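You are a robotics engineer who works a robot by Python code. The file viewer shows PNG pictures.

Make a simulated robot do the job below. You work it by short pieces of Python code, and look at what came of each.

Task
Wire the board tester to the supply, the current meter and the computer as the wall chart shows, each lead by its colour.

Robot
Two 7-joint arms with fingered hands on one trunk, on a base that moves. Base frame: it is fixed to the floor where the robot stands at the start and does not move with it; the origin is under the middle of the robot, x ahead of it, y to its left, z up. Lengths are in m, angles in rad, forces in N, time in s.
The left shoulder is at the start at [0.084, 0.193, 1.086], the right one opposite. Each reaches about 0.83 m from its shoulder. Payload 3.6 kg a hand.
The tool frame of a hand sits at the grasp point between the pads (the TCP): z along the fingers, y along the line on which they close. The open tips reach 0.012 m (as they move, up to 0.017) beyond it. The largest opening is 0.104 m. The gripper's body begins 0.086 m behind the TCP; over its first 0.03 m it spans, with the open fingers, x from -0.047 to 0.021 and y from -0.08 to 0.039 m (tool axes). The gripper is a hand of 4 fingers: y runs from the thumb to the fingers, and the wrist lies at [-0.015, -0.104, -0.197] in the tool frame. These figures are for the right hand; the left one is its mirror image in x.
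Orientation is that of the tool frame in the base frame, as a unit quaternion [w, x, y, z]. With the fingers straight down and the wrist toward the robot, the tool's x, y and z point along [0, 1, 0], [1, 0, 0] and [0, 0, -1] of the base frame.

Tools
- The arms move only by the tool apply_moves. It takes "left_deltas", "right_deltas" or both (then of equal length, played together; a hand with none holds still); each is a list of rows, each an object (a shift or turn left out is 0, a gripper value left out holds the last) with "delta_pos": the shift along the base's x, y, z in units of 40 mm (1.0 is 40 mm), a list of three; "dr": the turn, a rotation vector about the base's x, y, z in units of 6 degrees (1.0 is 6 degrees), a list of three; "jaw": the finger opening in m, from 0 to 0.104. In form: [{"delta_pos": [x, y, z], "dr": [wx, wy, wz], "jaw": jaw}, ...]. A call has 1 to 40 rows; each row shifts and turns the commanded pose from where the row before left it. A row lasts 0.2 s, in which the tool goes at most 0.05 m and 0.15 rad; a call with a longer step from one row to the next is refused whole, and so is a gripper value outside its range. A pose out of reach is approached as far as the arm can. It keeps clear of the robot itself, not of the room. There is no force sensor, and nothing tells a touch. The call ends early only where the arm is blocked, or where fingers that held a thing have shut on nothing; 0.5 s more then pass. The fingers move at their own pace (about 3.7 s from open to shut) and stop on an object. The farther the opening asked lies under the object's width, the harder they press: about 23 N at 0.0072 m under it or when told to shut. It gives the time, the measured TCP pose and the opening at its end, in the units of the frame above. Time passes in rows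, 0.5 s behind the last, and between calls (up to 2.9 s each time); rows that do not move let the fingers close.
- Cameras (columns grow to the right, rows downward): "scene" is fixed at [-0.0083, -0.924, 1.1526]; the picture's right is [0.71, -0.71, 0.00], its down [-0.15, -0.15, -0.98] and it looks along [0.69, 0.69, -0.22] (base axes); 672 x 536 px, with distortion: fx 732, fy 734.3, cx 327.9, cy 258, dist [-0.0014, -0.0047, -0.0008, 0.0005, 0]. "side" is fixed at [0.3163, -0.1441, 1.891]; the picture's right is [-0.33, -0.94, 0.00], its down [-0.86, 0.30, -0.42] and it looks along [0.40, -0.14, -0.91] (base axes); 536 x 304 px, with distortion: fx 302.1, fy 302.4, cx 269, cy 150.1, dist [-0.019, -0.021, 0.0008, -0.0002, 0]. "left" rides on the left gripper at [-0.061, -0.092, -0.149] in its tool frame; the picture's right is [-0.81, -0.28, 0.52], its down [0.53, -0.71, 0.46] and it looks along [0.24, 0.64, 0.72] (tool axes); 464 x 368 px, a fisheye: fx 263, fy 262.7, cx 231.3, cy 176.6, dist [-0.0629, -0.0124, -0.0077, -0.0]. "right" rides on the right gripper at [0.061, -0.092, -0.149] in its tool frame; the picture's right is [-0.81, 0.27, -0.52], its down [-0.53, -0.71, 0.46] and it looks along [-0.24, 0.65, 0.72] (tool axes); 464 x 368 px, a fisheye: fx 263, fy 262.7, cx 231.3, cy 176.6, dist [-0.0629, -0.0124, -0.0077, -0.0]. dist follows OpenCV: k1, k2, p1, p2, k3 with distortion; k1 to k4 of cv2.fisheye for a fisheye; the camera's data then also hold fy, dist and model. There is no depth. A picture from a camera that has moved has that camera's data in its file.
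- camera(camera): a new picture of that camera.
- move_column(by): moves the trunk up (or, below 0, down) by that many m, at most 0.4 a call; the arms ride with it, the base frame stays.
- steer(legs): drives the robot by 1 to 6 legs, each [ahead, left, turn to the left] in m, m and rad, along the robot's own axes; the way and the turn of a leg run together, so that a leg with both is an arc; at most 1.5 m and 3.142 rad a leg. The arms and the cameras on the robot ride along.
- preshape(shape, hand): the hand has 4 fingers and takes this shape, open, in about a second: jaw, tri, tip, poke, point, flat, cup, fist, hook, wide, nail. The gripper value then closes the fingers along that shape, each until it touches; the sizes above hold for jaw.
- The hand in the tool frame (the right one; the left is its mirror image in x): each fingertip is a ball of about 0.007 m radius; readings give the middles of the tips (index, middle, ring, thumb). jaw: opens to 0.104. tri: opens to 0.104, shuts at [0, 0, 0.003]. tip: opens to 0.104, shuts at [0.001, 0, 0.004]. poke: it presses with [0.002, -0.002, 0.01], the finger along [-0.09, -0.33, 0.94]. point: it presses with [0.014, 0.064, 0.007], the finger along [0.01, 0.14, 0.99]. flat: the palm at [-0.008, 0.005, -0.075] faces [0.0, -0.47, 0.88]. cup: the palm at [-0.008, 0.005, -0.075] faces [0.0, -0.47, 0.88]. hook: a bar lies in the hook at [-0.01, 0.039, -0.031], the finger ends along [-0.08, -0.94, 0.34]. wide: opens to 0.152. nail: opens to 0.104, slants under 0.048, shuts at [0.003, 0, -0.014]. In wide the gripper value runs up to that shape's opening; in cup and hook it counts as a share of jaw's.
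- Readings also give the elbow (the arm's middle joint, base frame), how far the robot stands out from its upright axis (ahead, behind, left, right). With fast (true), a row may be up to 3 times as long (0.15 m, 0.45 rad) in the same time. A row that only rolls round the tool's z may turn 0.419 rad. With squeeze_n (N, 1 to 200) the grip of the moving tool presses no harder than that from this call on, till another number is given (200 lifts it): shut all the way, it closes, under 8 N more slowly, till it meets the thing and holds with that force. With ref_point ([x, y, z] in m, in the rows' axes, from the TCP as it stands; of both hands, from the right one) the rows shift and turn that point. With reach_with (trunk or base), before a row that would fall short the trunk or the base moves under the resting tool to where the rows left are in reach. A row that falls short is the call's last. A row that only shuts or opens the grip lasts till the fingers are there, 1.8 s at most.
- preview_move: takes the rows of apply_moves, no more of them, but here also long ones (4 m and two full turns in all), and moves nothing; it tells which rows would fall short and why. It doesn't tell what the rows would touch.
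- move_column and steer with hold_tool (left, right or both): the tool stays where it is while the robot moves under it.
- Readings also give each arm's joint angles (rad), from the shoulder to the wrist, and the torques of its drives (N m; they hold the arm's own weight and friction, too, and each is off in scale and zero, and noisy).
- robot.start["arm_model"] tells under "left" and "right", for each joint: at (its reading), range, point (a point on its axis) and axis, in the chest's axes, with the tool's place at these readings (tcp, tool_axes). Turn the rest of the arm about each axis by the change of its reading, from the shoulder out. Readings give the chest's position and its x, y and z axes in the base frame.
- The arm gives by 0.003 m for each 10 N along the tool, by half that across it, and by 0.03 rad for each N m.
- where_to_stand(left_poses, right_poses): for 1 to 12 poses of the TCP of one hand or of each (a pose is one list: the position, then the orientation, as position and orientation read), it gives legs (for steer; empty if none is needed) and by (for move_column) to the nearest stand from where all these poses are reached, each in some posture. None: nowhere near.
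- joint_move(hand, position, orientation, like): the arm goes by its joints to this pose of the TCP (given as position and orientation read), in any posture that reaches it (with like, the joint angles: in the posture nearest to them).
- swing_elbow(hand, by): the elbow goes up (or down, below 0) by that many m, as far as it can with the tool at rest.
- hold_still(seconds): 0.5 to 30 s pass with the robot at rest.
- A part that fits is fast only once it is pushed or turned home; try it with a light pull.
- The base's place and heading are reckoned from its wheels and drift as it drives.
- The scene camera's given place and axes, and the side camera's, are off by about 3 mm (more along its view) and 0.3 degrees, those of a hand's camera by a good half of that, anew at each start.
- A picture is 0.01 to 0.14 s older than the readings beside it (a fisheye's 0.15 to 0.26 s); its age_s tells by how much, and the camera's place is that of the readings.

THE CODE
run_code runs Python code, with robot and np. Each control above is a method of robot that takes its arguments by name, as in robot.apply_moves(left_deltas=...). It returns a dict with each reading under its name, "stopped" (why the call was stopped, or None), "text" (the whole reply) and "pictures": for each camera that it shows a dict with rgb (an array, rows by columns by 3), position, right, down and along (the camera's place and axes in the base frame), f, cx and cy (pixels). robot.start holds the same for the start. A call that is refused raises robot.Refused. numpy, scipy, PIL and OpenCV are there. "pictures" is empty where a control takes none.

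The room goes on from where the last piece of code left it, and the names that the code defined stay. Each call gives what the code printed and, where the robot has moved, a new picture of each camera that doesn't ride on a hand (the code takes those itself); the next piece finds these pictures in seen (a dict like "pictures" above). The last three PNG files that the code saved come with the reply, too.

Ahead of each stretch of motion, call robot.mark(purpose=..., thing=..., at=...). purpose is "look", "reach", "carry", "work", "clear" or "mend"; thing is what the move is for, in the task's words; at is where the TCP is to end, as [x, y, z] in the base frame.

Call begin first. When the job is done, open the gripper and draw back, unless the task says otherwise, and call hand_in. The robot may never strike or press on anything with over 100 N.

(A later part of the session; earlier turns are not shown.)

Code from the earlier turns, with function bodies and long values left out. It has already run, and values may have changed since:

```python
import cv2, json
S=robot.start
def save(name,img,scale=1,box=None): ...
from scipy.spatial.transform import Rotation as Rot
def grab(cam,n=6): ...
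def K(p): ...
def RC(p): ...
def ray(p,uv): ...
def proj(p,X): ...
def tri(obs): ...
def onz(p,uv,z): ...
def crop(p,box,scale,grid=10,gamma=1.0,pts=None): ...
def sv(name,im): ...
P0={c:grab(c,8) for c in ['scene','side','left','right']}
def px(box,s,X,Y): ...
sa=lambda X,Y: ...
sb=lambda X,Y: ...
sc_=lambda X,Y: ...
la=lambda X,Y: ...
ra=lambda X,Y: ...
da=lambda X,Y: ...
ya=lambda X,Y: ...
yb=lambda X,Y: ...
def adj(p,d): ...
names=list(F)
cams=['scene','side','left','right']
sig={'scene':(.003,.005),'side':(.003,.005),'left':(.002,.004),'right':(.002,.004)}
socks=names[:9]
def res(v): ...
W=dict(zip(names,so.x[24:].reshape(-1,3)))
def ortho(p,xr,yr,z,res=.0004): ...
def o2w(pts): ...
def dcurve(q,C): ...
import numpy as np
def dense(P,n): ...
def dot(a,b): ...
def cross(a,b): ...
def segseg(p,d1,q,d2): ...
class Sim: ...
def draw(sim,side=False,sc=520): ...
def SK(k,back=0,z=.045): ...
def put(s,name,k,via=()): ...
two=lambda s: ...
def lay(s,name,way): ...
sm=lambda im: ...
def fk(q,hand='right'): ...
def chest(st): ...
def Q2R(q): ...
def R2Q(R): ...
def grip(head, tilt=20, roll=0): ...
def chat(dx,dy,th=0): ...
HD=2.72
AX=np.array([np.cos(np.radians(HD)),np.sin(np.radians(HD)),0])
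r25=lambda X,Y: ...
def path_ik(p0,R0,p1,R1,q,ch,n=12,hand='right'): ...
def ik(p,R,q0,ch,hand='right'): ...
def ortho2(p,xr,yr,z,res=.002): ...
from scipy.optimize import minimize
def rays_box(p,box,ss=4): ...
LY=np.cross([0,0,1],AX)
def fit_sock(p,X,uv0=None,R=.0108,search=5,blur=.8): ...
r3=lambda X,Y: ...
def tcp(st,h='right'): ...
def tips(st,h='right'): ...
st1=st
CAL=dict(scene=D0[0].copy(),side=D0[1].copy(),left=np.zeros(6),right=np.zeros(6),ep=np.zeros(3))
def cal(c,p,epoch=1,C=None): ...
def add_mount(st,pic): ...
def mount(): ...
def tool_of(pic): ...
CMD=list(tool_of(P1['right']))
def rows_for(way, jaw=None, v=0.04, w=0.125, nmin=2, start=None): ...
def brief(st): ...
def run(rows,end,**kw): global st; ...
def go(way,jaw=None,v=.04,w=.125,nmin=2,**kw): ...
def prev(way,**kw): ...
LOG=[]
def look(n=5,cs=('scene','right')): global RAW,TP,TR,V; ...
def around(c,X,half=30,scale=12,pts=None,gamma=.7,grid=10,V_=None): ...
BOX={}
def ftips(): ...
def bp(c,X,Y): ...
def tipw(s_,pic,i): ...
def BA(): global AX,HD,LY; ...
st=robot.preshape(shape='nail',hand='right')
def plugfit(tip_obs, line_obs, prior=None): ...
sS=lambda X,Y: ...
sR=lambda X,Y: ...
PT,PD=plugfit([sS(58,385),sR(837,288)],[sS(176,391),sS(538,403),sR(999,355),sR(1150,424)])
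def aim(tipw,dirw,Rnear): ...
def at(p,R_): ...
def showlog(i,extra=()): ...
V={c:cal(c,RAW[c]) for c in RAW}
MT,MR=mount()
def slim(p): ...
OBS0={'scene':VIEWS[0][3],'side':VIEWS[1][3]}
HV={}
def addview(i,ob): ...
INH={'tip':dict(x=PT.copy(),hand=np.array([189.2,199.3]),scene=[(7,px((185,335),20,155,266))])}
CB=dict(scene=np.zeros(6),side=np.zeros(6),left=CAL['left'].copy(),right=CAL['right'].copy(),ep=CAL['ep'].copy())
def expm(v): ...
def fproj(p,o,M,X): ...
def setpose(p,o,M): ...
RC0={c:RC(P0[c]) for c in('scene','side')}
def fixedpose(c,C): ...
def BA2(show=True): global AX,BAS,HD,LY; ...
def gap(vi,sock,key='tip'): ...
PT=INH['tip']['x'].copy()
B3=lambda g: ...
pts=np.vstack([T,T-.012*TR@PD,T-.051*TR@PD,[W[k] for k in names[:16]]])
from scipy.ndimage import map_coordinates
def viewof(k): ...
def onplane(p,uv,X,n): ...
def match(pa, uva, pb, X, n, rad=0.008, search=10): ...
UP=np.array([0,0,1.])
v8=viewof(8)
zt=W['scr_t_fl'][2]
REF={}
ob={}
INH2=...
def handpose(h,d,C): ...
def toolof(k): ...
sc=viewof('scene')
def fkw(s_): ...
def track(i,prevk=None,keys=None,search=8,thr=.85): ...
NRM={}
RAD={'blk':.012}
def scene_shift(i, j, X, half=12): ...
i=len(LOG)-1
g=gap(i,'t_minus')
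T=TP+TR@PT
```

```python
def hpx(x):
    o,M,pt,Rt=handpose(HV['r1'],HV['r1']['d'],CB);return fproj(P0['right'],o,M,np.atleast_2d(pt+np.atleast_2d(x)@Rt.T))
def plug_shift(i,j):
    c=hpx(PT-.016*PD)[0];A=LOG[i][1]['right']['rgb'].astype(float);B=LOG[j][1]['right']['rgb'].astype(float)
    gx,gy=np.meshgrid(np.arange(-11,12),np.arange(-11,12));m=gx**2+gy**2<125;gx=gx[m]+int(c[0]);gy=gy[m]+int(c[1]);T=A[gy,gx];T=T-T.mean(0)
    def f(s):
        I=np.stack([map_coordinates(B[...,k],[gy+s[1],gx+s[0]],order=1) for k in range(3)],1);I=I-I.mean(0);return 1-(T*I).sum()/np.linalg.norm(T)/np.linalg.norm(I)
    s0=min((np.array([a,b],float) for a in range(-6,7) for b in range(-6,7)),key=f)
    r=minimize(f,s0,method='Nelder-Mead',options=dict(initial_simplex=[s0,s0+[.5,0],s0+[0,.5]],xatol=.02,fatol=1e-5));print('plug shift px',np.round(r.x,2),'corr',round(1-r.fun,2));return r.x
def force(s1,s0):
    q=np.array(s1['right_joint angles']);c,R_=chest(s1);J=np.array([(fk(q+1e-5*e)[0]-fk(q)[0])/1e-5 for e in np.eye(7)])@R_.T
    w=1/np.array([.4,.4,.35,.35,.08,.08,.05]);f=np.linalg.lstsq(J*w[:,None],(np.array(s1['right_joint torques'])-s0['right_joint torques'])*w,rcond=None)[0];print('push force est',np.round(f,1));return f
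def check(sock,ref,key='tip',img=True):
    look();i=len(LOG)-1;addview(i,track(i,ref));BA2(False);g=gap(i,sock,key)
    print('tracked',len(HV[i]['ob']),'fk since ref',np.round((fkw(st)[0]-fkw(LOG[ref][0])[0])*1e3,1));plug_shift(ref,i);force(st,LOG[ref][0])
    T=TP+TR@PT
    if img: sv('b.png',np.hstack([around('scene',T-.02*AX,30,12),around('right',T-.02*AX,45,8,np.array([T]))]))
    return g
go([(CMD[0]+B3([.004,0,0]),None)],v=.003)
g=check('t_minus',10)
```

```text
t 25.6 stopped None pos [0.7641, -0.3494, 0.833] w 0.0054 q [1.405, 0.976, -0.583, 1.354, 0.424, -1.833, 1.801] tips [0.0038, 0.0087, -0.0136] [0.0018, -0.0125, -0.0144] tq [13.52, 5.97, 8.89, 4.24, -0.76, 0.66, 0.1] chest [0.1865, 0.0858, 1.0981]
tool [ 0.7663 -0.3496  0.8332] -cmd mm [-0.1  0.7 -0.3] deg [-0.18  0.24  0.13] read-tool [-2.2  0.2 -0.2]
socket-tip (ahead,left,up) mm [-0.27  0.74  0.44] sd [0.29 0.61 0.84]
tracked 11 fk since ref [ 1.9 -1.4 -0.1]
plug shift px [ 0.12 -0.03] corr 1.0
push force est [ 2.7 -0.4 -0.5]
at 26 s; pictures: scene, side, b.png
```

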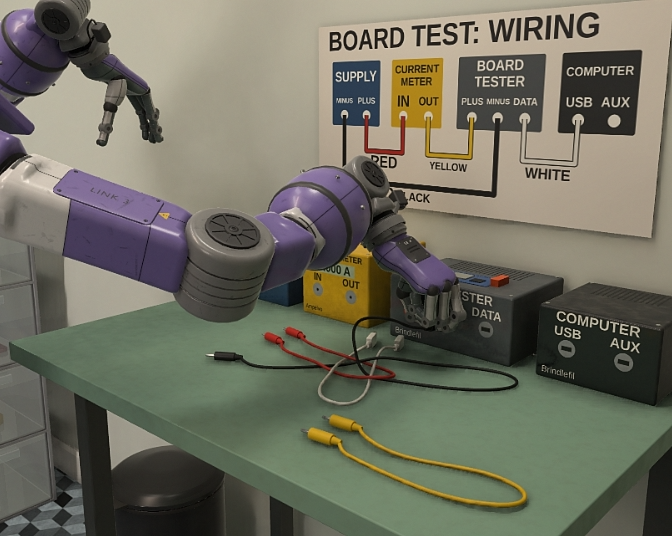

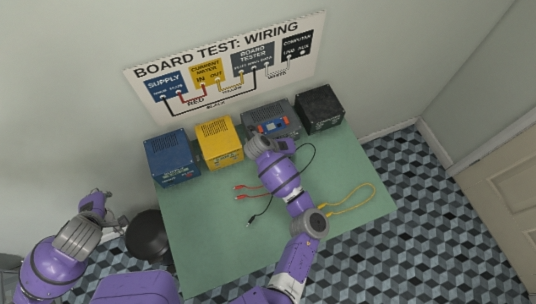

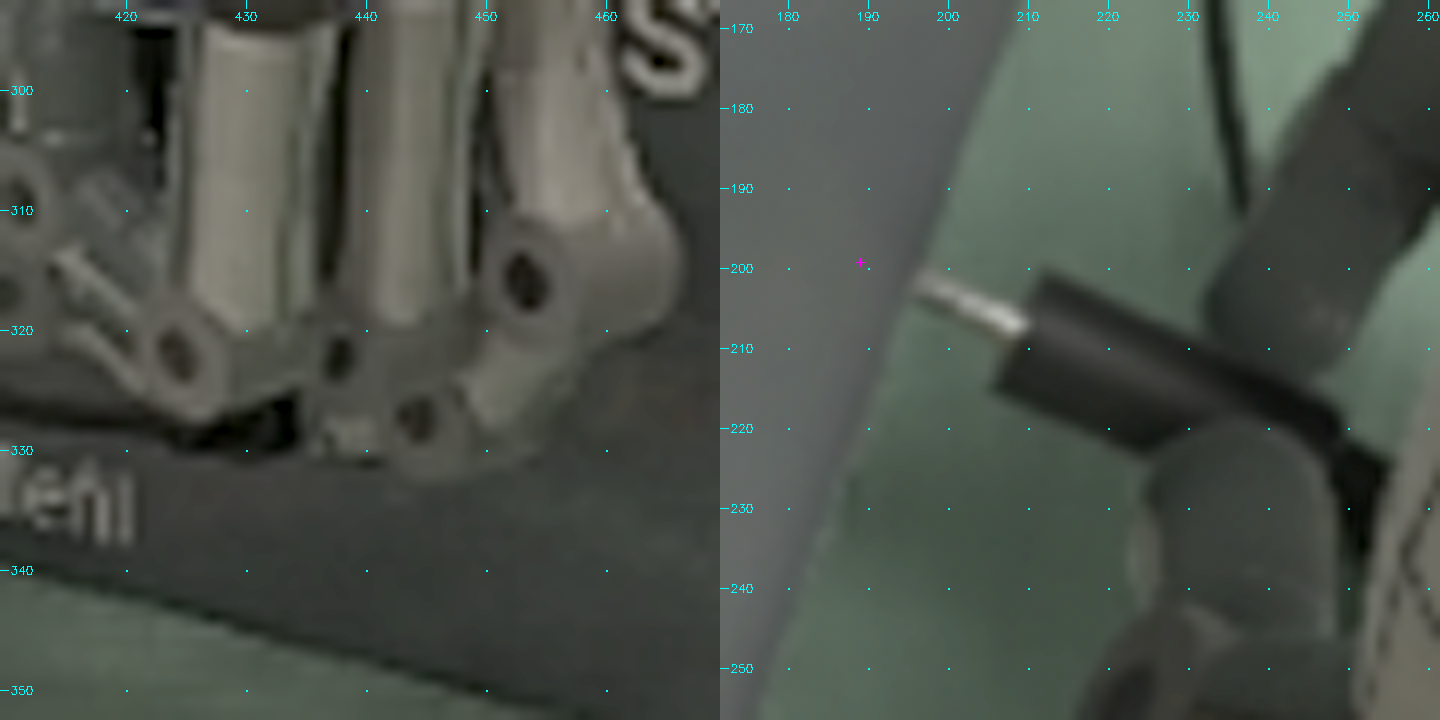

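```python
def BA2(show=True,spacing=True):
    global AX,LY,HD,BAS
    nm=list(W);hk_=list(HV);ih=list(INH);n1=27+3*len(nm);n2=n1+6*len(hk_)
    pk=lambda ob:([nm.index(k) for k in ob],np.array([o[0] for o in ob.values()]).reshape(-1,2),np.array([o[1] for o in ob.values()]).reshape(-1,1))
    PK={k:pk(o) for k,o in OBS0.items()};PK.update({k:pk(h['ob']) for k,h in HV.items()})
    ii=[j for j,k in enumerate(nm) if k.endswith('_tip') or k.endswith('_end')];jj=[j for j,k in enumerate(nm) if k[:5] in('scr_t','scr_c')]
    for h in HV.values():
        if h['c']=='right' and 'fk' not in h: h['fk']=fkw(h['st'])
    def un(v): return dict(scene=v[:6],side=v[6:12],left=v[12:18],right=v[18:24],ep=v[24:27]),v[27:n1].reshape(-1,3),v[n1:n2].reshape(-1,6),v[n2:].reshape(-1,3)
    def res(v,show=False):
        C,X,D,I=un(v);r=[];PS={}
        for c in OBS0:
            PS[c]=fixedpose(c,C);idx,uv,s_=PK[c];e=fproj(P0[c],*PS[c],X[idx])-uv;r.append((e/s_).ravel())
            if show: print(c,'rms %.2f'%np.sqrt((e**2).mean()),end='; ')
        for k,d in zip(hk_,D):
            h=HV[k];PS[k]=o,M,pt,Rt=handpose(h,d,C);idx,uv,s_=PK[k];e=fproj(h['pic'],o,M,X[idx])-uv;r.append((e/s_).ravel());ls=h.get('loose',1)
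            r+=[d[:3]/.0005/ls,d[3:]/.002/ls]
            if h['c']=='right': r+=[(pt-h['tcp'][0])/.0006/ls,cv2.Rodrigues(Rt@h['tcp'][1].T)[0].ravel()/.0025/ls,(pt-h['fk'][0])/.001/ls]
            if show and len(e): print(k,'rms %.2f'%np.sqrt((e**2).mean()),end='; ')
        for k,x in zip(ih,I):
            o,M,pt,Rt=PS['r1'];h=INH[k]
            if h.get('hand') is not None: r.append((fproj(P0['right'],o,M,(pt+Rt@x)[None])[0]-h['hand'])/h.get('sh',.3))
            if 'prior' in h: r.append((x-h['prior'][0])/h['prior'][1])
            for vi,uv in h['scene']:
                e2=fproj(P0['scene'],*PS['scene'],(PS[vi][2]+PS[vi][3]@x)[None])[0]-uv;r.append(e2/h.get('ss',[.4,.2]))
                if show: print(k,np.round(e2,1),end='; ')
            for vi,sk,s_ in h.get('inside',[]):
                e=PS[vi][2]+PS[vi][3]@x-X[nm.index(sk)];r.append(np.array([e@LY,e[2]])/s_)
        for c in cams: r+= [C[c][:3]/sig[c][0],C[c][3:]/sig[c][1]]
        r.append(C['ep']/[.005,.005,.01]);r.append((X[:9,2]-X[:9,2].mean())/.0001)
        r.append((X[1:8,0]-X[0,0]-(X[1:8,1]-X[0,1])*(X[8,0]-X[0,0])/(X[8,1]-X[0,1]))/.0001)
        r.append((X[ii,2]-X[ii,2].mean())/.0002);r.append((X[jj,2]-X[jj,2].mean())/.0001)
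        sp=np.linalg.norm(np.diff(X[:9],axis=0),axis=1);r.append(np.array([sp[4]-sp[5],sp[0]-sp[2],sp[0]-sp[7]])/.0001)
        if spacing: r.append((sp[[0,2,7]]-.07)/.0002)
        return np.concatenate(r)
    v=np.r_[CB['scene'],CB['side'],CB['left'],CB['right'],CB['ep'],np.ravel([W[k] for k in nm]),np.ravel([HV[k]['d'] for k in hk_]),np.ravel([INH[k]['x'] for k in ih])]
    for it in range(7):
        r=res(v);w=1/(1+(r/2)**2)**.25
        if it in(0,3): J=np.array([(res(v+1e-5*e)-r)/1e-5 for e in np.eye(len(v))]).T
        A=J*w[:,None];v=v-np.linalg.solve(A.T@A+1e2*np.eye(len(v)),A.T@(r*w))
    r=res(v,show);C,X,D,I=un(v);CB.update(C);W.update(zip(nm,X))
    for k,d in zip(hk_,D): HV[k]['d']=d
    for k,x in zip(ih,I): INH[k]['x']=x
    sl=np.polyfit(X[:9,1],X[:9,0],1)[0];HD=np.degrees(np.arctan(-sl));AX=np.array([np.cos(np.radians(HD)),np.sin(np.radians(HD)),0]);LY=np.cross([0,0,1],AX)
    for c in OBS0:
        o,M=fixedpose(c,C);CAL[c]=np.r_[o-P0[c]['position'],Rot.from_matrix(M@RC0[c].T).as_rotvec()]
    for c in('left','right','ep'): CAL[c]=C[c]
    BAS=(v,np.linalg.inv(J.T@J+1e2*np.eye(len(v))),un,nm,hk_,ih)
    if show: print('\nrms',np.sqrt(np.mean(r**2)),'chi2',(r**2).sum(),'HD',HD,CB)
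def stack_shift(i,j,u,s0,half=10):
    u=np.round(u).astype(int);A=LOG[i][1]['scene']['rgb'].mean(2);B=LOG[j][1]['scene']['rgb'].mean(2)
    gx,gy=np.meshgrid(np.arange(u[0]-half,u[0]+half+1),np.arange(u[1]-half,u[1]+half+1));T=A[gy,gx];T=T-T.mean()
    def f(s):
        I=map_coordinates(B,[gy+s[1],gx+s[0]],order=3);I=I-I.mean();return 1-(T*I).sum()/np.linalg.norm(T)/np.linalg.norm(I)
    s0=np.array(s0,float);r=minimize(f,s0,method='Nelder-Mead',options=dict(initial_simplex=[s0,s0+[.5,0],s0+[0,.5]],xatol=.02,fatol=1e-5));return r.x,1-r.fun
sc=viewof('scene');p9,R9=toolof(9);HV[11]['loose']=6;HV[8]['ob']['chip']=(HV[8]['ob']['chip'][0],2)
for (k,o),lat in zip(INH2.items(),(.046,.03,.04)):
    u9=o[1][1];X=onplane(sc,u9,p9-lat*LY,LY);x=R9.T@(X-p9);obs=[(9,u9)]
    for j,s0 in((8,o[0][1]-u9),(10,(2.6,1.7)),(11,(3.9,1.4))):
        s_,c=stack_shift(9,j,u9,s0,4);obs.append((j,u9+s_));print(k,j,np.round(s_,2),round(c,2),end='; ')
    INH[k]=dict(x=x,prior=(x,.004),scene=obs,ss=.2)
INH['th1']=dict(x=np.array(st1['right_fingertips'][3]),prior=(np.array(st1['right_fingertips'][3]),.0008),scene=[('r1',np.array([224.2,170.0]))],ss=.5)
INH['ix1']=dict(x=np.array(st1['right_fingertips'][0]),prior=(np.array(st1['right_fingertips'][0]),.0008),scene=[('r1',np.array([289.0,162.2]))],ss=.7)
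INH['th0']=dict(x=np.array(S['right_fingertips'][3]),prior=(np.array(S['right_fingertips'][3]),.0008),scene=[('r0',np.array([121.0,201.8]))],ss=.7)
for sp_ in(False,True):
    BA2(True,sp_)
    for k in(8,9,10,11): gap(k,'t_minus')
    print(W['t_minus'],W['k2_tip'],INH['tip']['x'],[np.round(np.linalg.norm(W[a_]-W[b_])*1e3,1).item() for a_,b_ in zip(socks,socks[1:])])
```

```text
pip 8 [-22.3    0.37] 0.96; pip 10 [2.59 1.73] 0.97; pip 11 [4.05 1.59] 0.97; dip 8 [-22.22   0.83] 0.84; dip 10 [2.55 1.73] 0.87; dip 11 [4.08 1.56] 0.94; rpip 8 [-23.46   0.45] 0.83; rpip 10 [2.68 1.75] 0.97; rpip 11 [4.17 1.64] 0.92; scene rms 0.19; side rms 0.40; l0 rms 0.24; r0 rms 0.27; r1 rms 0.28; l1 rms 0.16; 0 rms 0.18; 8 rms 0.36; 4 rms 0.17; 7 rms 0.26; 9 rms 0.05; 10 rms 0.08; 11 rms 0.08; tip [-0.3  0. ]; pip [-0.   0.1]; pip [0.2 0. ]; pip [ 0.2 -0.2]; pip [-0.4  0.1]; dip [-0.   0.1]; dip [0.2 0. ]; dip [ 0.2 -0.3]; dip [-0.5  0.1]; rpip [0.2 0. ]; rpip [-0.6  0.1]; rpip [ 0.5 -0.2]; rpip [-0.1  0.1]; th1 [ 0.3 -0. ]; ix1 [0.3 0.6]; th0 [-0.3 -0.1]; 
rms 0.5907215256610944 chi2 231.7040754639023 HD 2.8925192228233745 {'scene': array([ 0.0028,  0.003 , -0.003 ,  0.0005, -0.0012,  0.0029]), 'side': array([ 0.0008, -0.0009,  0.0001, -0.0012, -0.0043, -0.0013]), 'left': array([ 0.0004, -0.0003,  0.0015,  0.0011,  0.0013,  0.0027]), 'right': array([-0.0019,  0.    , -0.0018, -0.0035, -0.004 , -0.0026]), 'ep': array([0.0008, 0.0013, 0.0021])}
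socket-tip (ahead,left,up) mm [ 55.61  -0.49 -13.47] sd [0.27 0.56 0.78]
socket-tip (ahead,left,up) mm [ 4.94 -1.55 -2.31] sd [0.27 0.56 0.76]
socket-tip (ahead,left,up) mm [0.66 0.05 0.11] sd [0.28 0.56 0.76]
socket-tip (ahead,left,up) mm [-0.2   0.83  0.68] sd [0.28 0.57 0.76]
[ 0.7985 -0.3446  0.8463] [ 0.5029 -0.1646  0.8072] [ 0.0363 -0.0037 -0.0066] [69.8, 109.6, 69.8, 112.7, 61.9, 62.0, 112.8, 69.8]
scene rms 0.19; side rms 0.39; l0 rms 0.24; r0 rms 0.27; r1 rms 0.27; l1 rms 0.16; 0 rms 0.17; 8 rms 0.36; 4 rms 0.18; 7 rms 0.26; 9 rms 0.05; 10 rms 0.08; 11 rms 0.07; tip [-0.3  0. ]; pip [-0.   0.1]; pip [0.2 0. ]; pip [ 0.2 -0.3]; pip [-0.4  0.1]; dip [-0.   0.1]; dip [0.1 0. ]; dip [ 0.2 -0.3]; dip [-0.5  0.1]; rpip [0.2 0. ]; rpip [-0.6  0.1]; rpip [ 0.5 -0.2]; rpip [-0.1  0.1]; th1 [ 0.3 -0. ]; ix1 [0.3 0.6]; th0 [-0.3 -0.1]; 
rms 0.5915726946143459 chi2 233.42215475985654 HD 2.879757902700158 {'scene': array([ 0.0025,  0.0027, -0.0029,  0.0006, -0.0011,  0.0028]), 'side': array([ 0.0006, -0.0007,  0.0007, -0.001 , -0.0046, -0.0014]), 'left': array([ 0.0001, -0.0002,  0.0014,  0.0012,  0.001 ,  0.0028]), 'right': array([-0.0021,  0.    , -0.0018, -0.0034, -0.004 , -0.0024]), 'ep': array([0.0005, 0.0012, 0.0021])}
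socket-tip (ahead,left,up) mm [ 55.67  -0.5  -13.5 ] sd [0.27 0.56 0.78]
socket-tip (ahead,left,up) mm [ 4.95 -1.56 -2.34] sd [0.27 0.56 0.76]
socket-tip (ahead,left,up) mm [0.67 0.04 0.09] sd [0.28 0.56 0.76]
socket-tip (ahead,left,up) mm [-0.19  0.82  0.66] sd [0.28 0.57 0.76]
[ 0.7987 -0.3447  0.8461] [ 0.5028 -0.1644  0.807 ] [ 0.0364 -0.0037 -0.0065] [69.9, 109.7, 69.9, 112.7, 62.0, 62.0, 112.8, 69.9]
at 26 s; pictures: none, as the robot has not moved
```

```python
def check(sock,ref,key='tip',img=True,loose=6):
    look();i=len(LOG)-1;addview(i,track(i,ref));HV[i]['loose']=loose;BA2(False);g=gap(i,sock,key)
    print('view',i,'tracked',len(HV[i]['ob']),'fk since ref',np.round((fkw(st)[0]-fkw(LOG[ref][0])[0])*1e3,1));plug_shift(ref,i);force(st,LOG[ref][0])
    T=TP+TR@PT
    if img: sv('b.png',np.hstack([around('scene',T-.02*AX,30,12),around('right',T-.02*AX,45,8,np.array([T]))]))
    return g
go([(CMD[0]+B3([-.0007,.0011,.0011]),None)],v=.001)
g=check('t_minus',10)
```

```text
t 26.5 stopped None pos [0.7652, -0.3496, 0.835] w 0.0054 q [1.407, 0.974, -0.583, 1.356, 0.422, -1.836, 1.803] tips [0.0038, 0.0087, -0.0136] [0.0018, -0.0125, -0.0144] tq [14.25, 5.37, 8.8, 4.11, -0.72, 0.69, 0.13] chest [0.1865, 0.0858, 1.0981]
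tool [ 0.7648 -0.3481  0.8352] -cmd mm [-0.9  1.1  0.5] deg [-0.19  0.14  0.13] read-tool [ 0.4 -1.5 -0.2]
socket-tip (ahead,left,up) mm [-1.49  0.61 -0.6 ] sd [0.29 0.57 0.77]
view 12 tracked 11 fk since ref [ 2.6 -0.1  0.9]
plug shift px [1.5  0.86] corr 0.98
push force est [2.8 0.3 0. ]
at 27 s; pictures: scene, side, b.png
```

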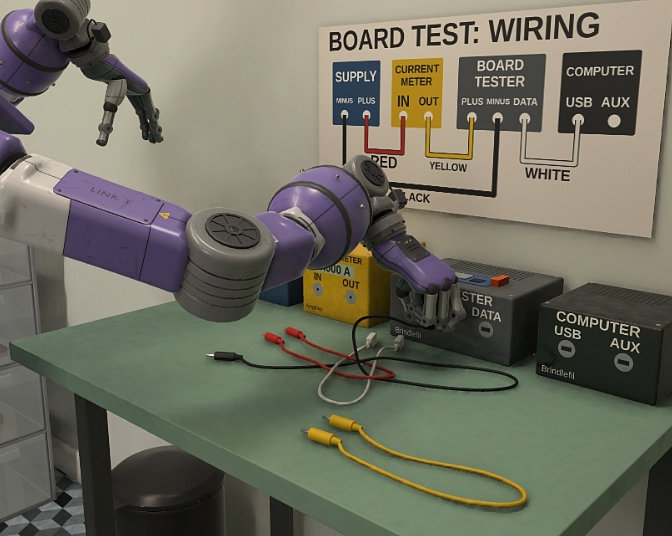

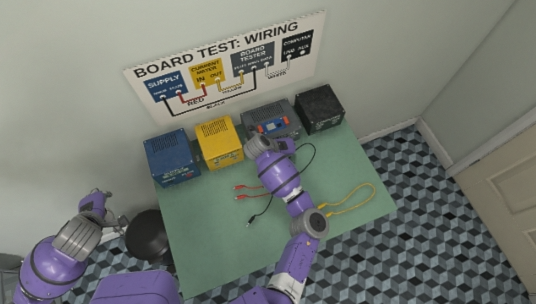

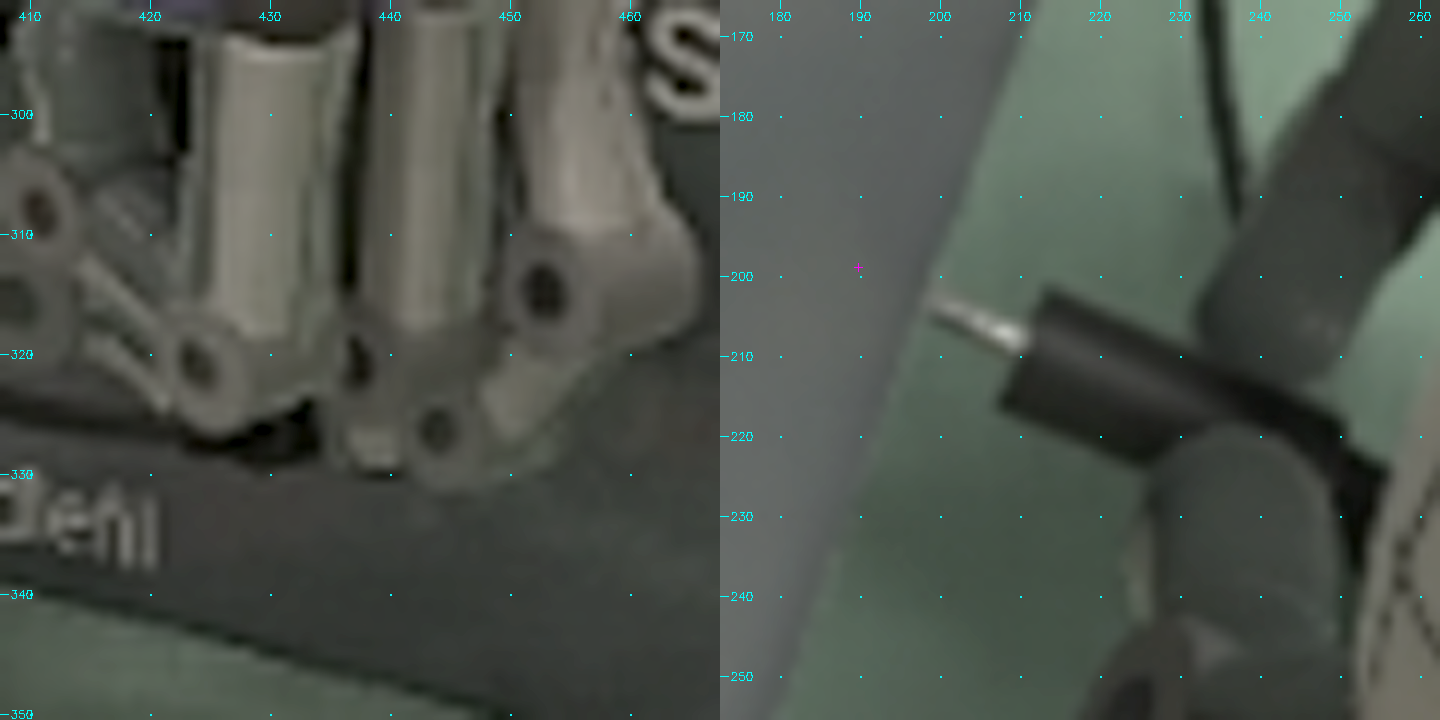

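```python
robot.mark(purpose='mend',thing='line black plug up with tester MINUS again',at=(CMD[0]+B3([-.004,0,0])).tolist())
go([(CMD[0]+B3([-.004,0,0]),None)],v=.003,jaw=0.,squeeze_n=10)
g=check('t_minus',10,loose=1)
sv('a.png',np.hstack([crop(LOG[j][1]['right'],(180,185,260,245),9,10,.6) for j in(9,13)]))
```

```text
t 27.6 stopped None pos [0.7611, -0.3478, 0.8337] w 0.0054 q [1.389, 0.986, -0.574, 1.382, 0.431, -1.841, 1.812] tips [0.0041, 0.0084, -0.0137] [0.0031, -0.0131, -0.0145] tq [12.67, 5.82, 8.67, 3.46, -0.71, 0.12, 0.1] chest [0.1869, 0.0858, 1.0981]
tool [ 0.7622 -0.3487  0.8344] -cmd mm [ 0.6  0.7 -0.3] deg [-0.13  0.01  0.27] read-tool [-1.1  0.9 -0.7]
socket-tip (ahead,left,up) mm [ 2.1  -0.31 -0.67] sd [0.28 0.56 0.76]
view 13 tracked 11 fk since ref [-1.1  0.4  0.5]
plug shift px [0.74 0.73] corr 0.98
push force est [ 0.7 -1.  -1.5]
at 28 s; pictures: scene, side, b.png, a.png
```

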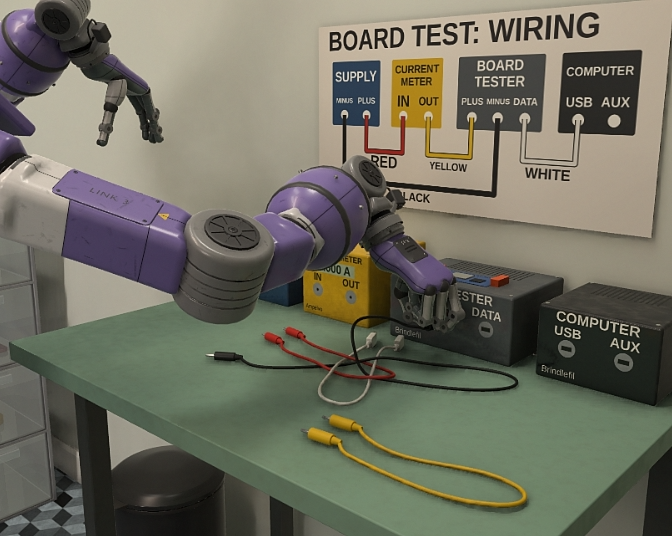

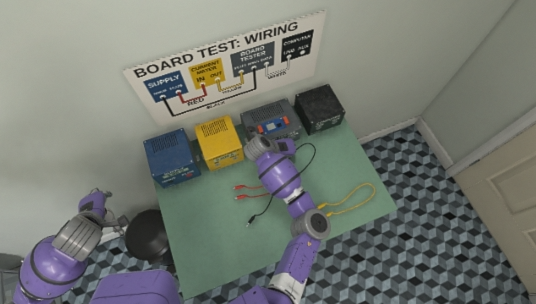

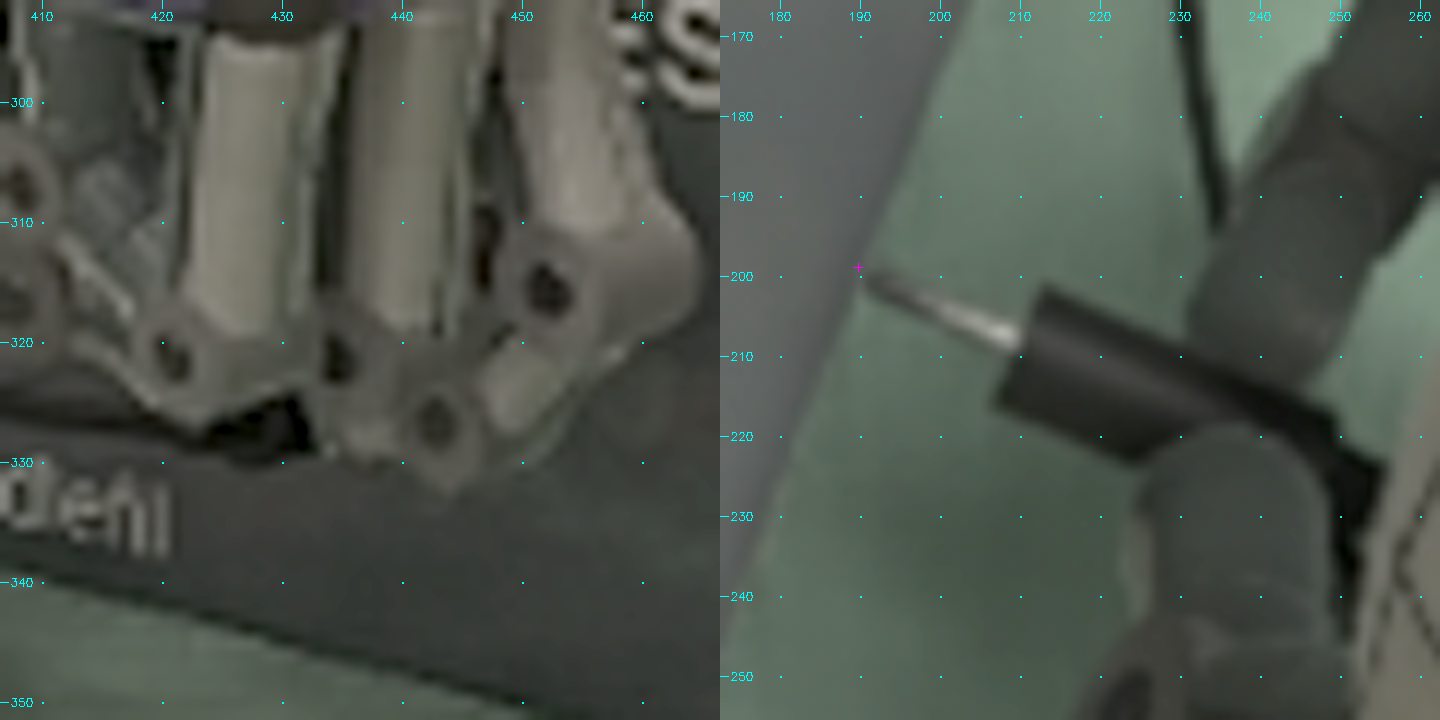

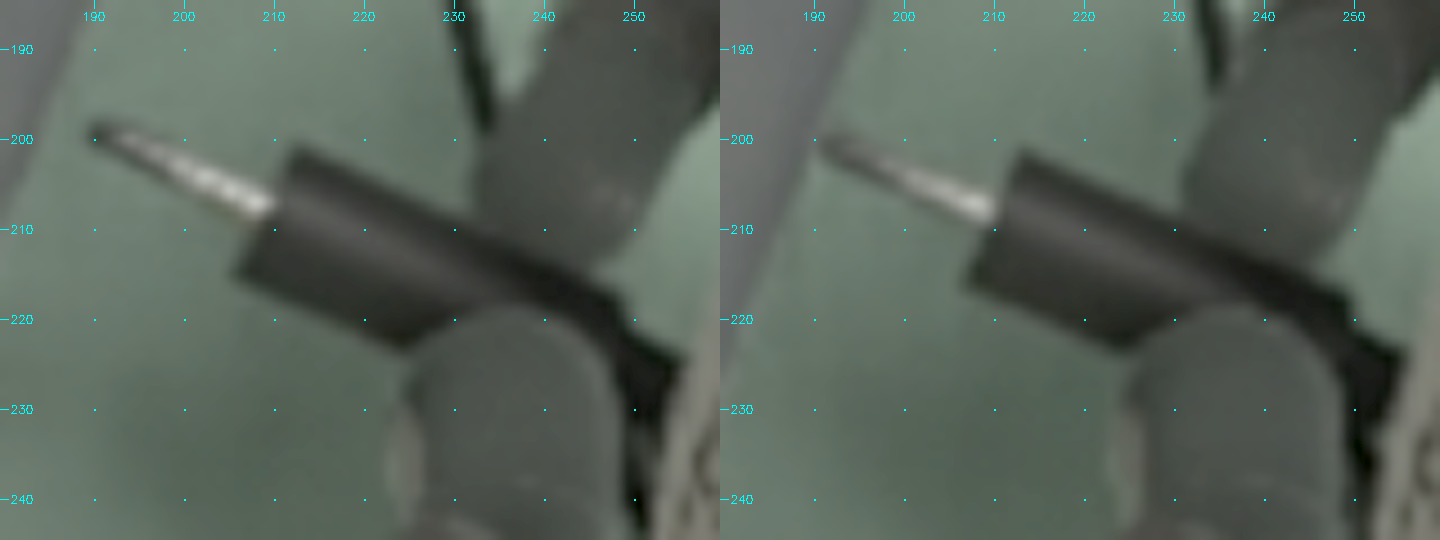

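```python
robot.mark(purpose='work',thing='push black plug into board tester MINUS',at=(CMD[0]+B3([.017,0,.0006])).tolist())
go([(CMD[0]+B3([.0015,-.0001,.0007]),None),(CMD[0]+B3([.0052,-.0001,.0007]),None)],v=.002)
g=check('t_minus',13)
```

```text
t 28.9 stopped None pos [0.7656, -0.3459, 0.8353] w 0.0054 q [1.412, 0.969, -0.581, 1.353, 0.419, -1.838, 1.798] tips [0.0041, 0.0084, -0.0137] [0.0012, -0.0124, -0.0145] tq [13.36, 5.87, 8.42, 3.43, -0.76, 0.14, 0.02] chest [0.1868, 0.0859, 1.0981]
tool [ 0.7688 -0.348   0.8357] -cmd mm [2.  1.3 0.3] deg [-0.08  0.06  0.26] read-tool [-3.2  2.1 -0.4]
socket-tip (ahead,left,up) mm [-2.65 -0.33 -1.81] sd [0.29 0.57 0.76]
view 14 tracked 11 fk since ref [5.2 1.1 1.6]
plug shift px [0.32 0.15] corr 0.99
push force est [-0.1  0.2  0.7]
at 29 s; pictures: scene, side, b.png
```

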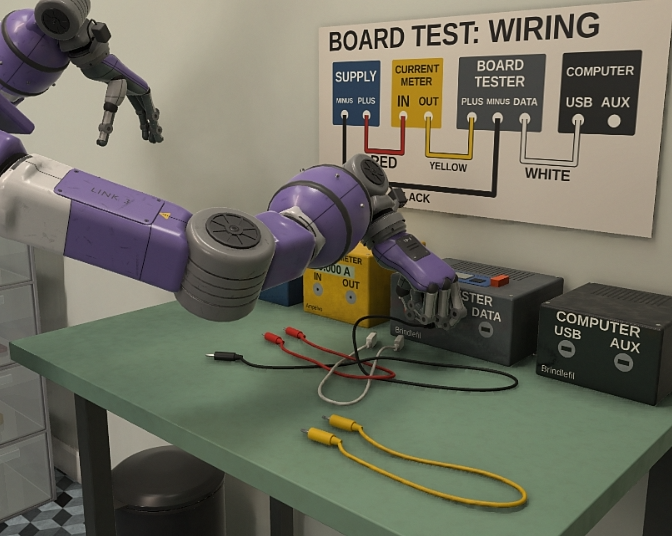

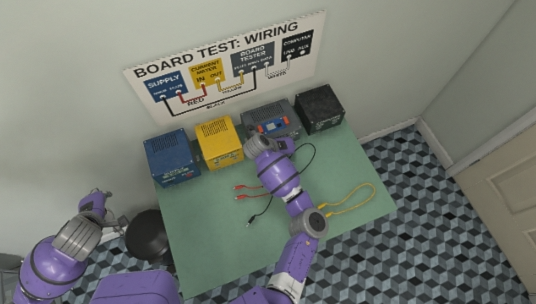

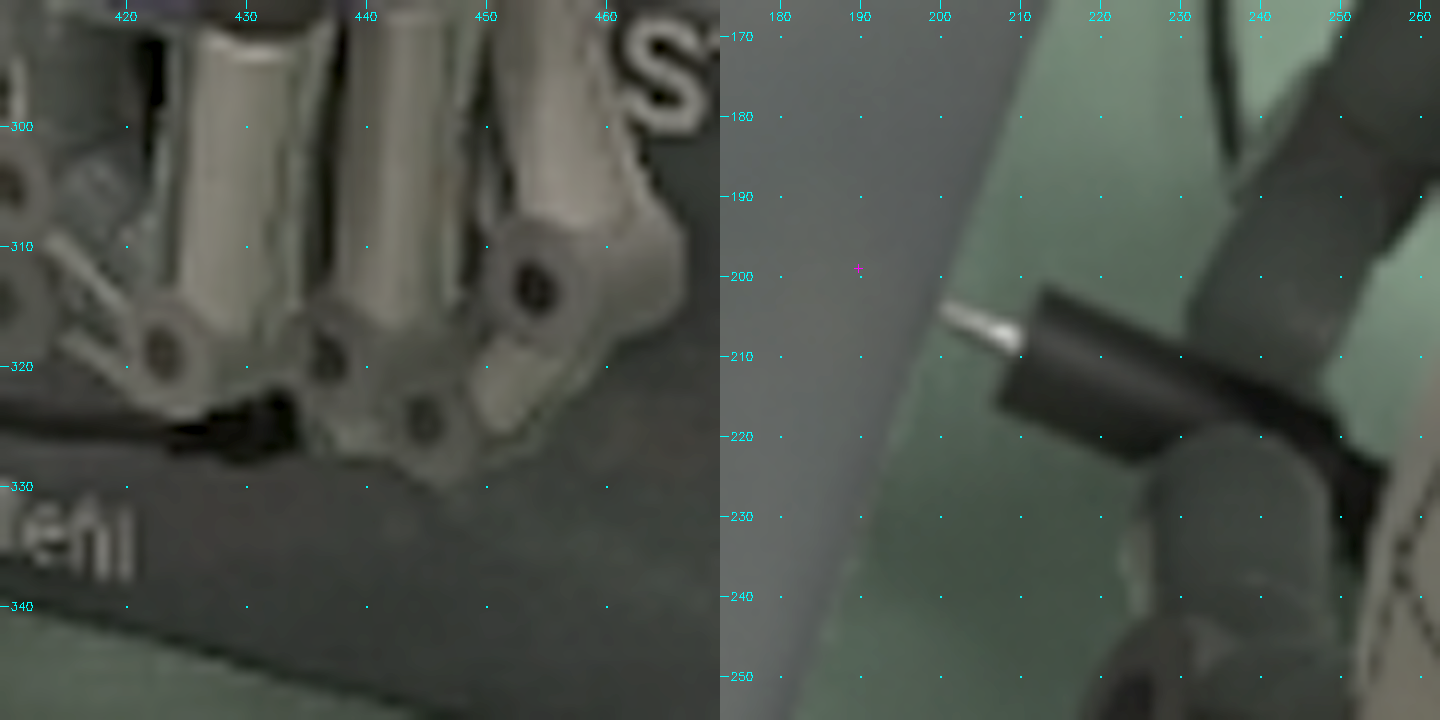

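```python
go([(CMD[0]+B3([.0105,0,0]),None)],v=.003)
g=check('t_minus',14)
```

```text
t 30.3 stopped None pos [0.775, -0.3475, 0.8356] w 0.0053 q [1.447, 0.941, -0.593, 1.295, 0.396, -1.82, 1.775] tips [0.0041, 0.0084, -0.0137] [0.0005, -0.0126, -0.0142] tq [15.36, 4.7, 8.84, 4.48, -0.91, 1.45, 0.21] chest [0.1846, 0.085, 1.0974]
tool [ 0.7767 -0.3478  0.8349] -cmd mm [-0.6  1.  -0.5] deg [-0.14  0.14  0.13] read-tool [-1.7  0.3  0.7]
socket-tip (ahead,left,up) mm [-11.85   0.24  -1.25] sd [0.29 0.57 0.76]
view 15 tracked 11 fk since ref [ 7.6 -1.7 -0.1]
plug shift px [9.32 4.41] corr 0.8
push force est [5.8 0.8 0.9]
at 30 s; pictures: scene, side, b.png
```

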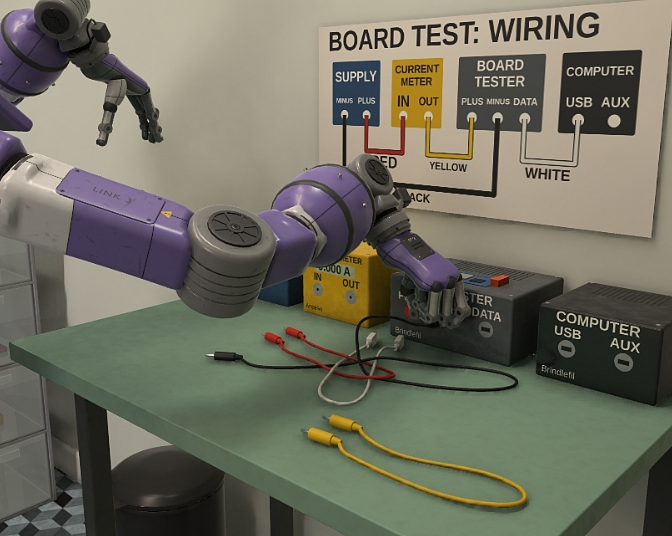

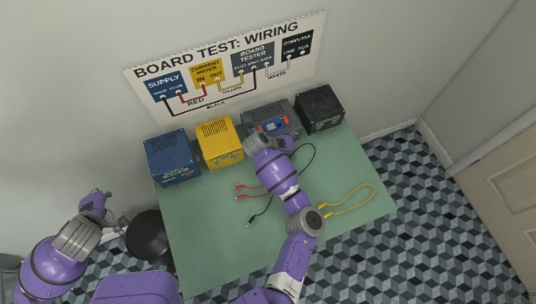

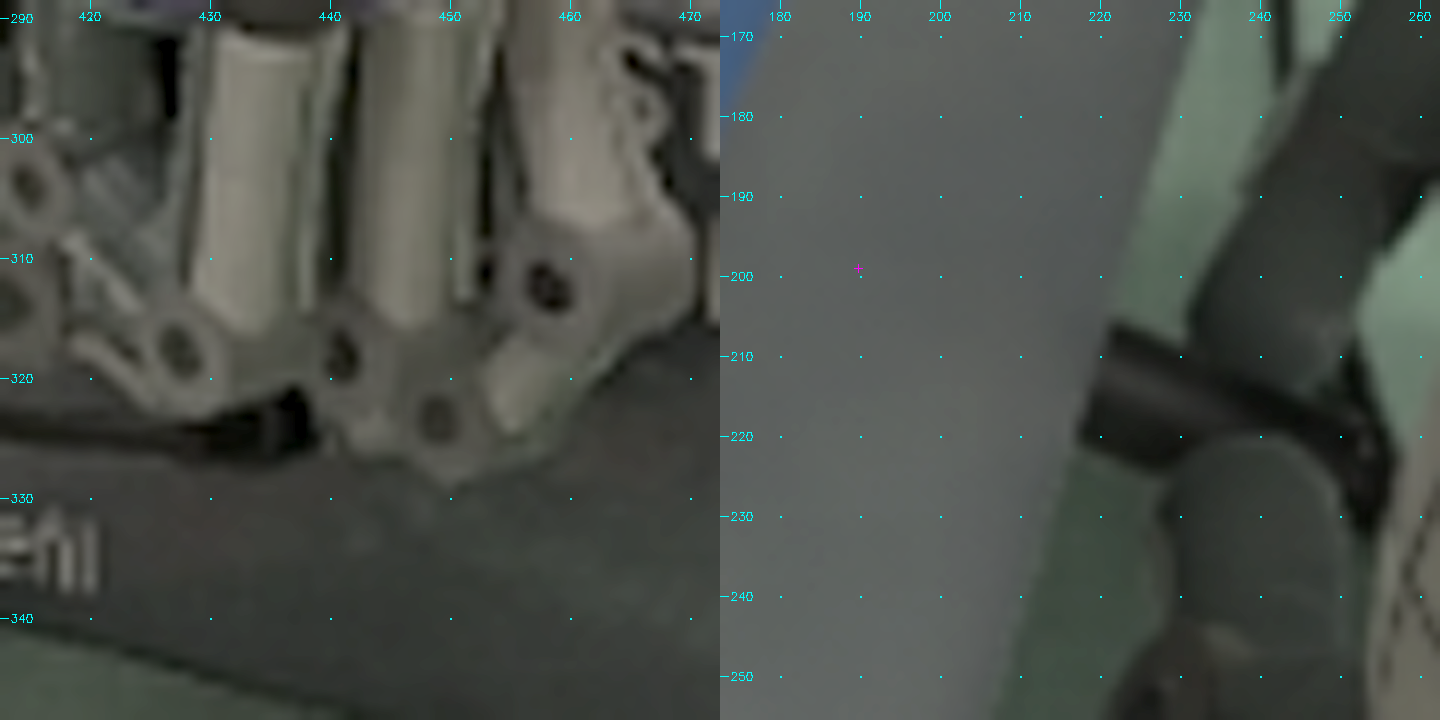

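```python
rows,end=rows_for([(CMD[0]+B3([.0055,0,0]),None)],v=.0025)
run([dict(jaw=0.)]+rows,end,squeeze_n=20)
g=check('t_minus',14)
sv('a.png',np.hstack([crop(LOG[j][1]['right'],(205,190,265,245),9,10,.5) for j in(14,15,16)]))
```

```text
t 31.6 stopped None pos [0.7795, -0.3476, 0.8352] w 0.0049 q [1.463, 0.927, -0.599, 1.267, 0.386, -1.81, 1.766] tips [0.0025, 0.0086, -0.0134] [0.0005, -0.0126, -0.0142] tq [16.04, 4.69, 8.63, 4.46, -1.08, 1.77, 0.25] chest [0.1846, 0.0851, 1.0974]
tool [ 0.7813 -0.3469  0.8343] -cmd mm [-1.5  1.5 -1.1] deg [-0.09  0.1   0.28] read-tool [-1.8 -0.7  0.9]
socket-tip (ahead,left,up) mm [-16.05  -0.37  -0.62] sd [0.29 0.57 0.76]
view 16 tracked 11 fk since ref [12.3 -1.4 -0.3]
plug shift px [17.63  8.  ] corr 0.72
push force est [7.4 0.3 1.1]
at 32 s; pictures: scene, side, b.png, a.png
```

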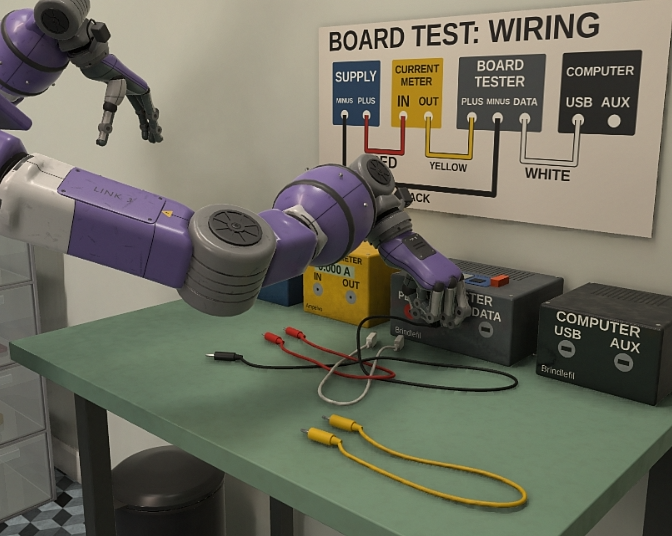

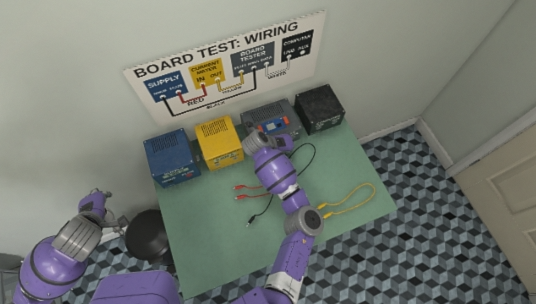

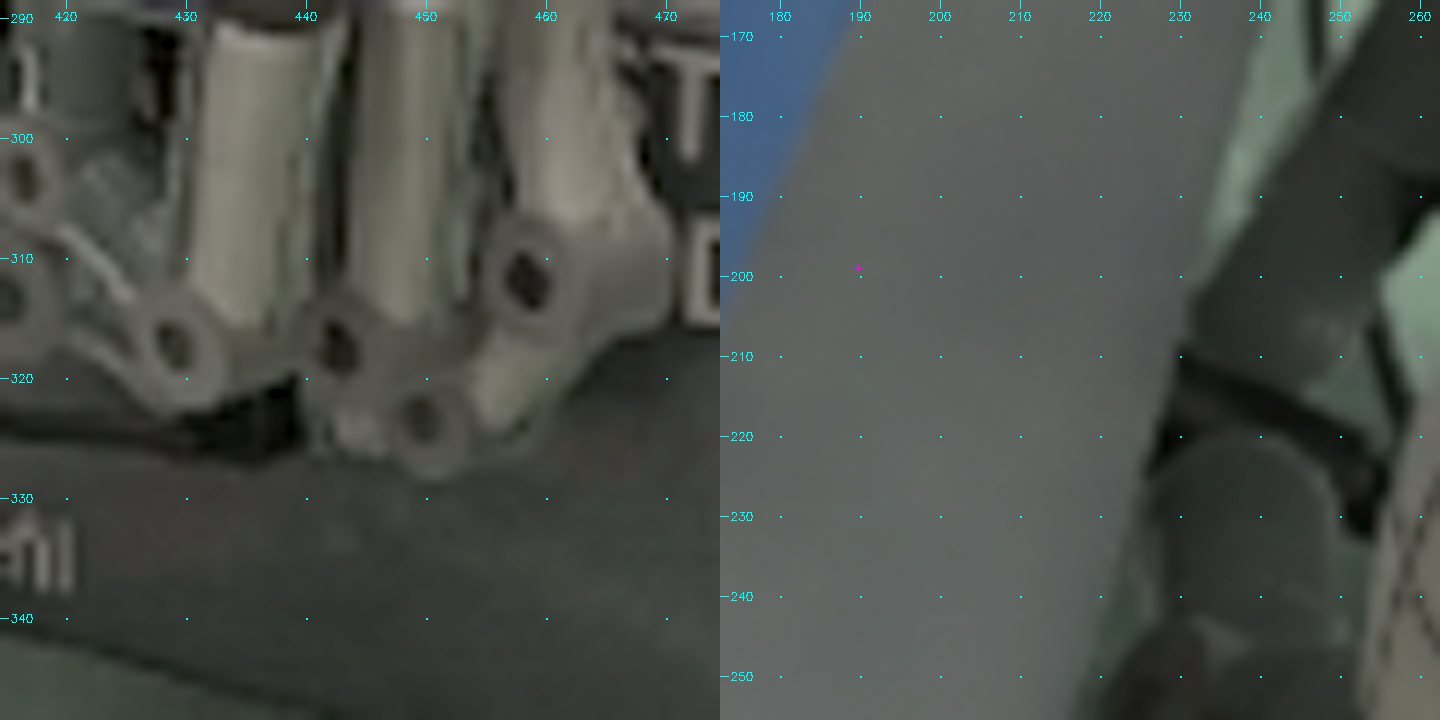

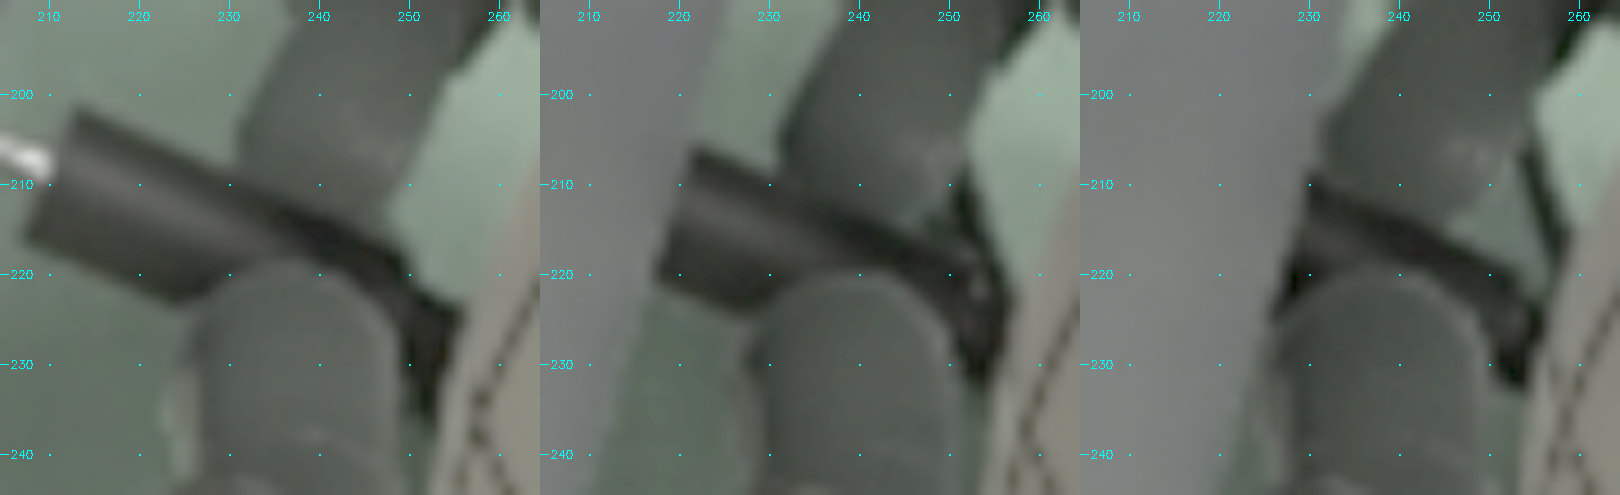

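```python
PT=INH['tip']['x'].copy()
print(hpx(PT-np.outer([0,.013,.014,.015,.04,.042,.044],PD)))
go([(CMD[0]+B3([.004,0,0]),None)],v=.002)
g=check('t_minus',14)
sv('a.png',np.hstack([crop(LOG[j][1]['right'],(205,190,265,245),9,10,.5) for j in(14,16,17)]))
sv('c.png',np.vstack([crop(LOG[j][1]['scene'],(410,316,470,334),18,10,.5) for j in(14,15,16,17)]))
```

```text
[[189.2831 199.2978]
 [207.4886 207.1807]
 [208.8802 207.7757]
 [210.27   208.3688]
 [244.1385 222.4962]
 [246.7527 223.5606]
 [249.3498 224.6143]]
t 32.5 stopped None pos [0.7815, -0.3476, 0.8365] w 0.0042 q [1.471, 0.918, -0.602, 1.251, 0.379, -1.808, 1.759] tips [0.0025, 0.0086, -0.0134] [0.0005, -0.0126, -0.0142] tq [17.9, 4.02, 9.65, 5.37, -1.31, 2.98, 0.39] chest [0.1841, 0.085, 1.0974]
tool [ 0.7826 -0.3483  0.8353] -cmd mm [-4.2 -0.  -0.1] deg [-0.26  0.29  0.13] read-tool [-1.1  0.7  1.2]
socket-tip (ahead,left,up) mm [-17.89   0.21  -0.86] sd [0.29 0.57 0.76]
view 17 tracked 11 fk since ref [13.6 -1.4 -1. ]
plug shift px [ -7.38 -12.49] corr 0.74
push force est [12.6  0.6  2.5]
at 33 s; pictures: scene, side, b.png, a.png, c.png
```

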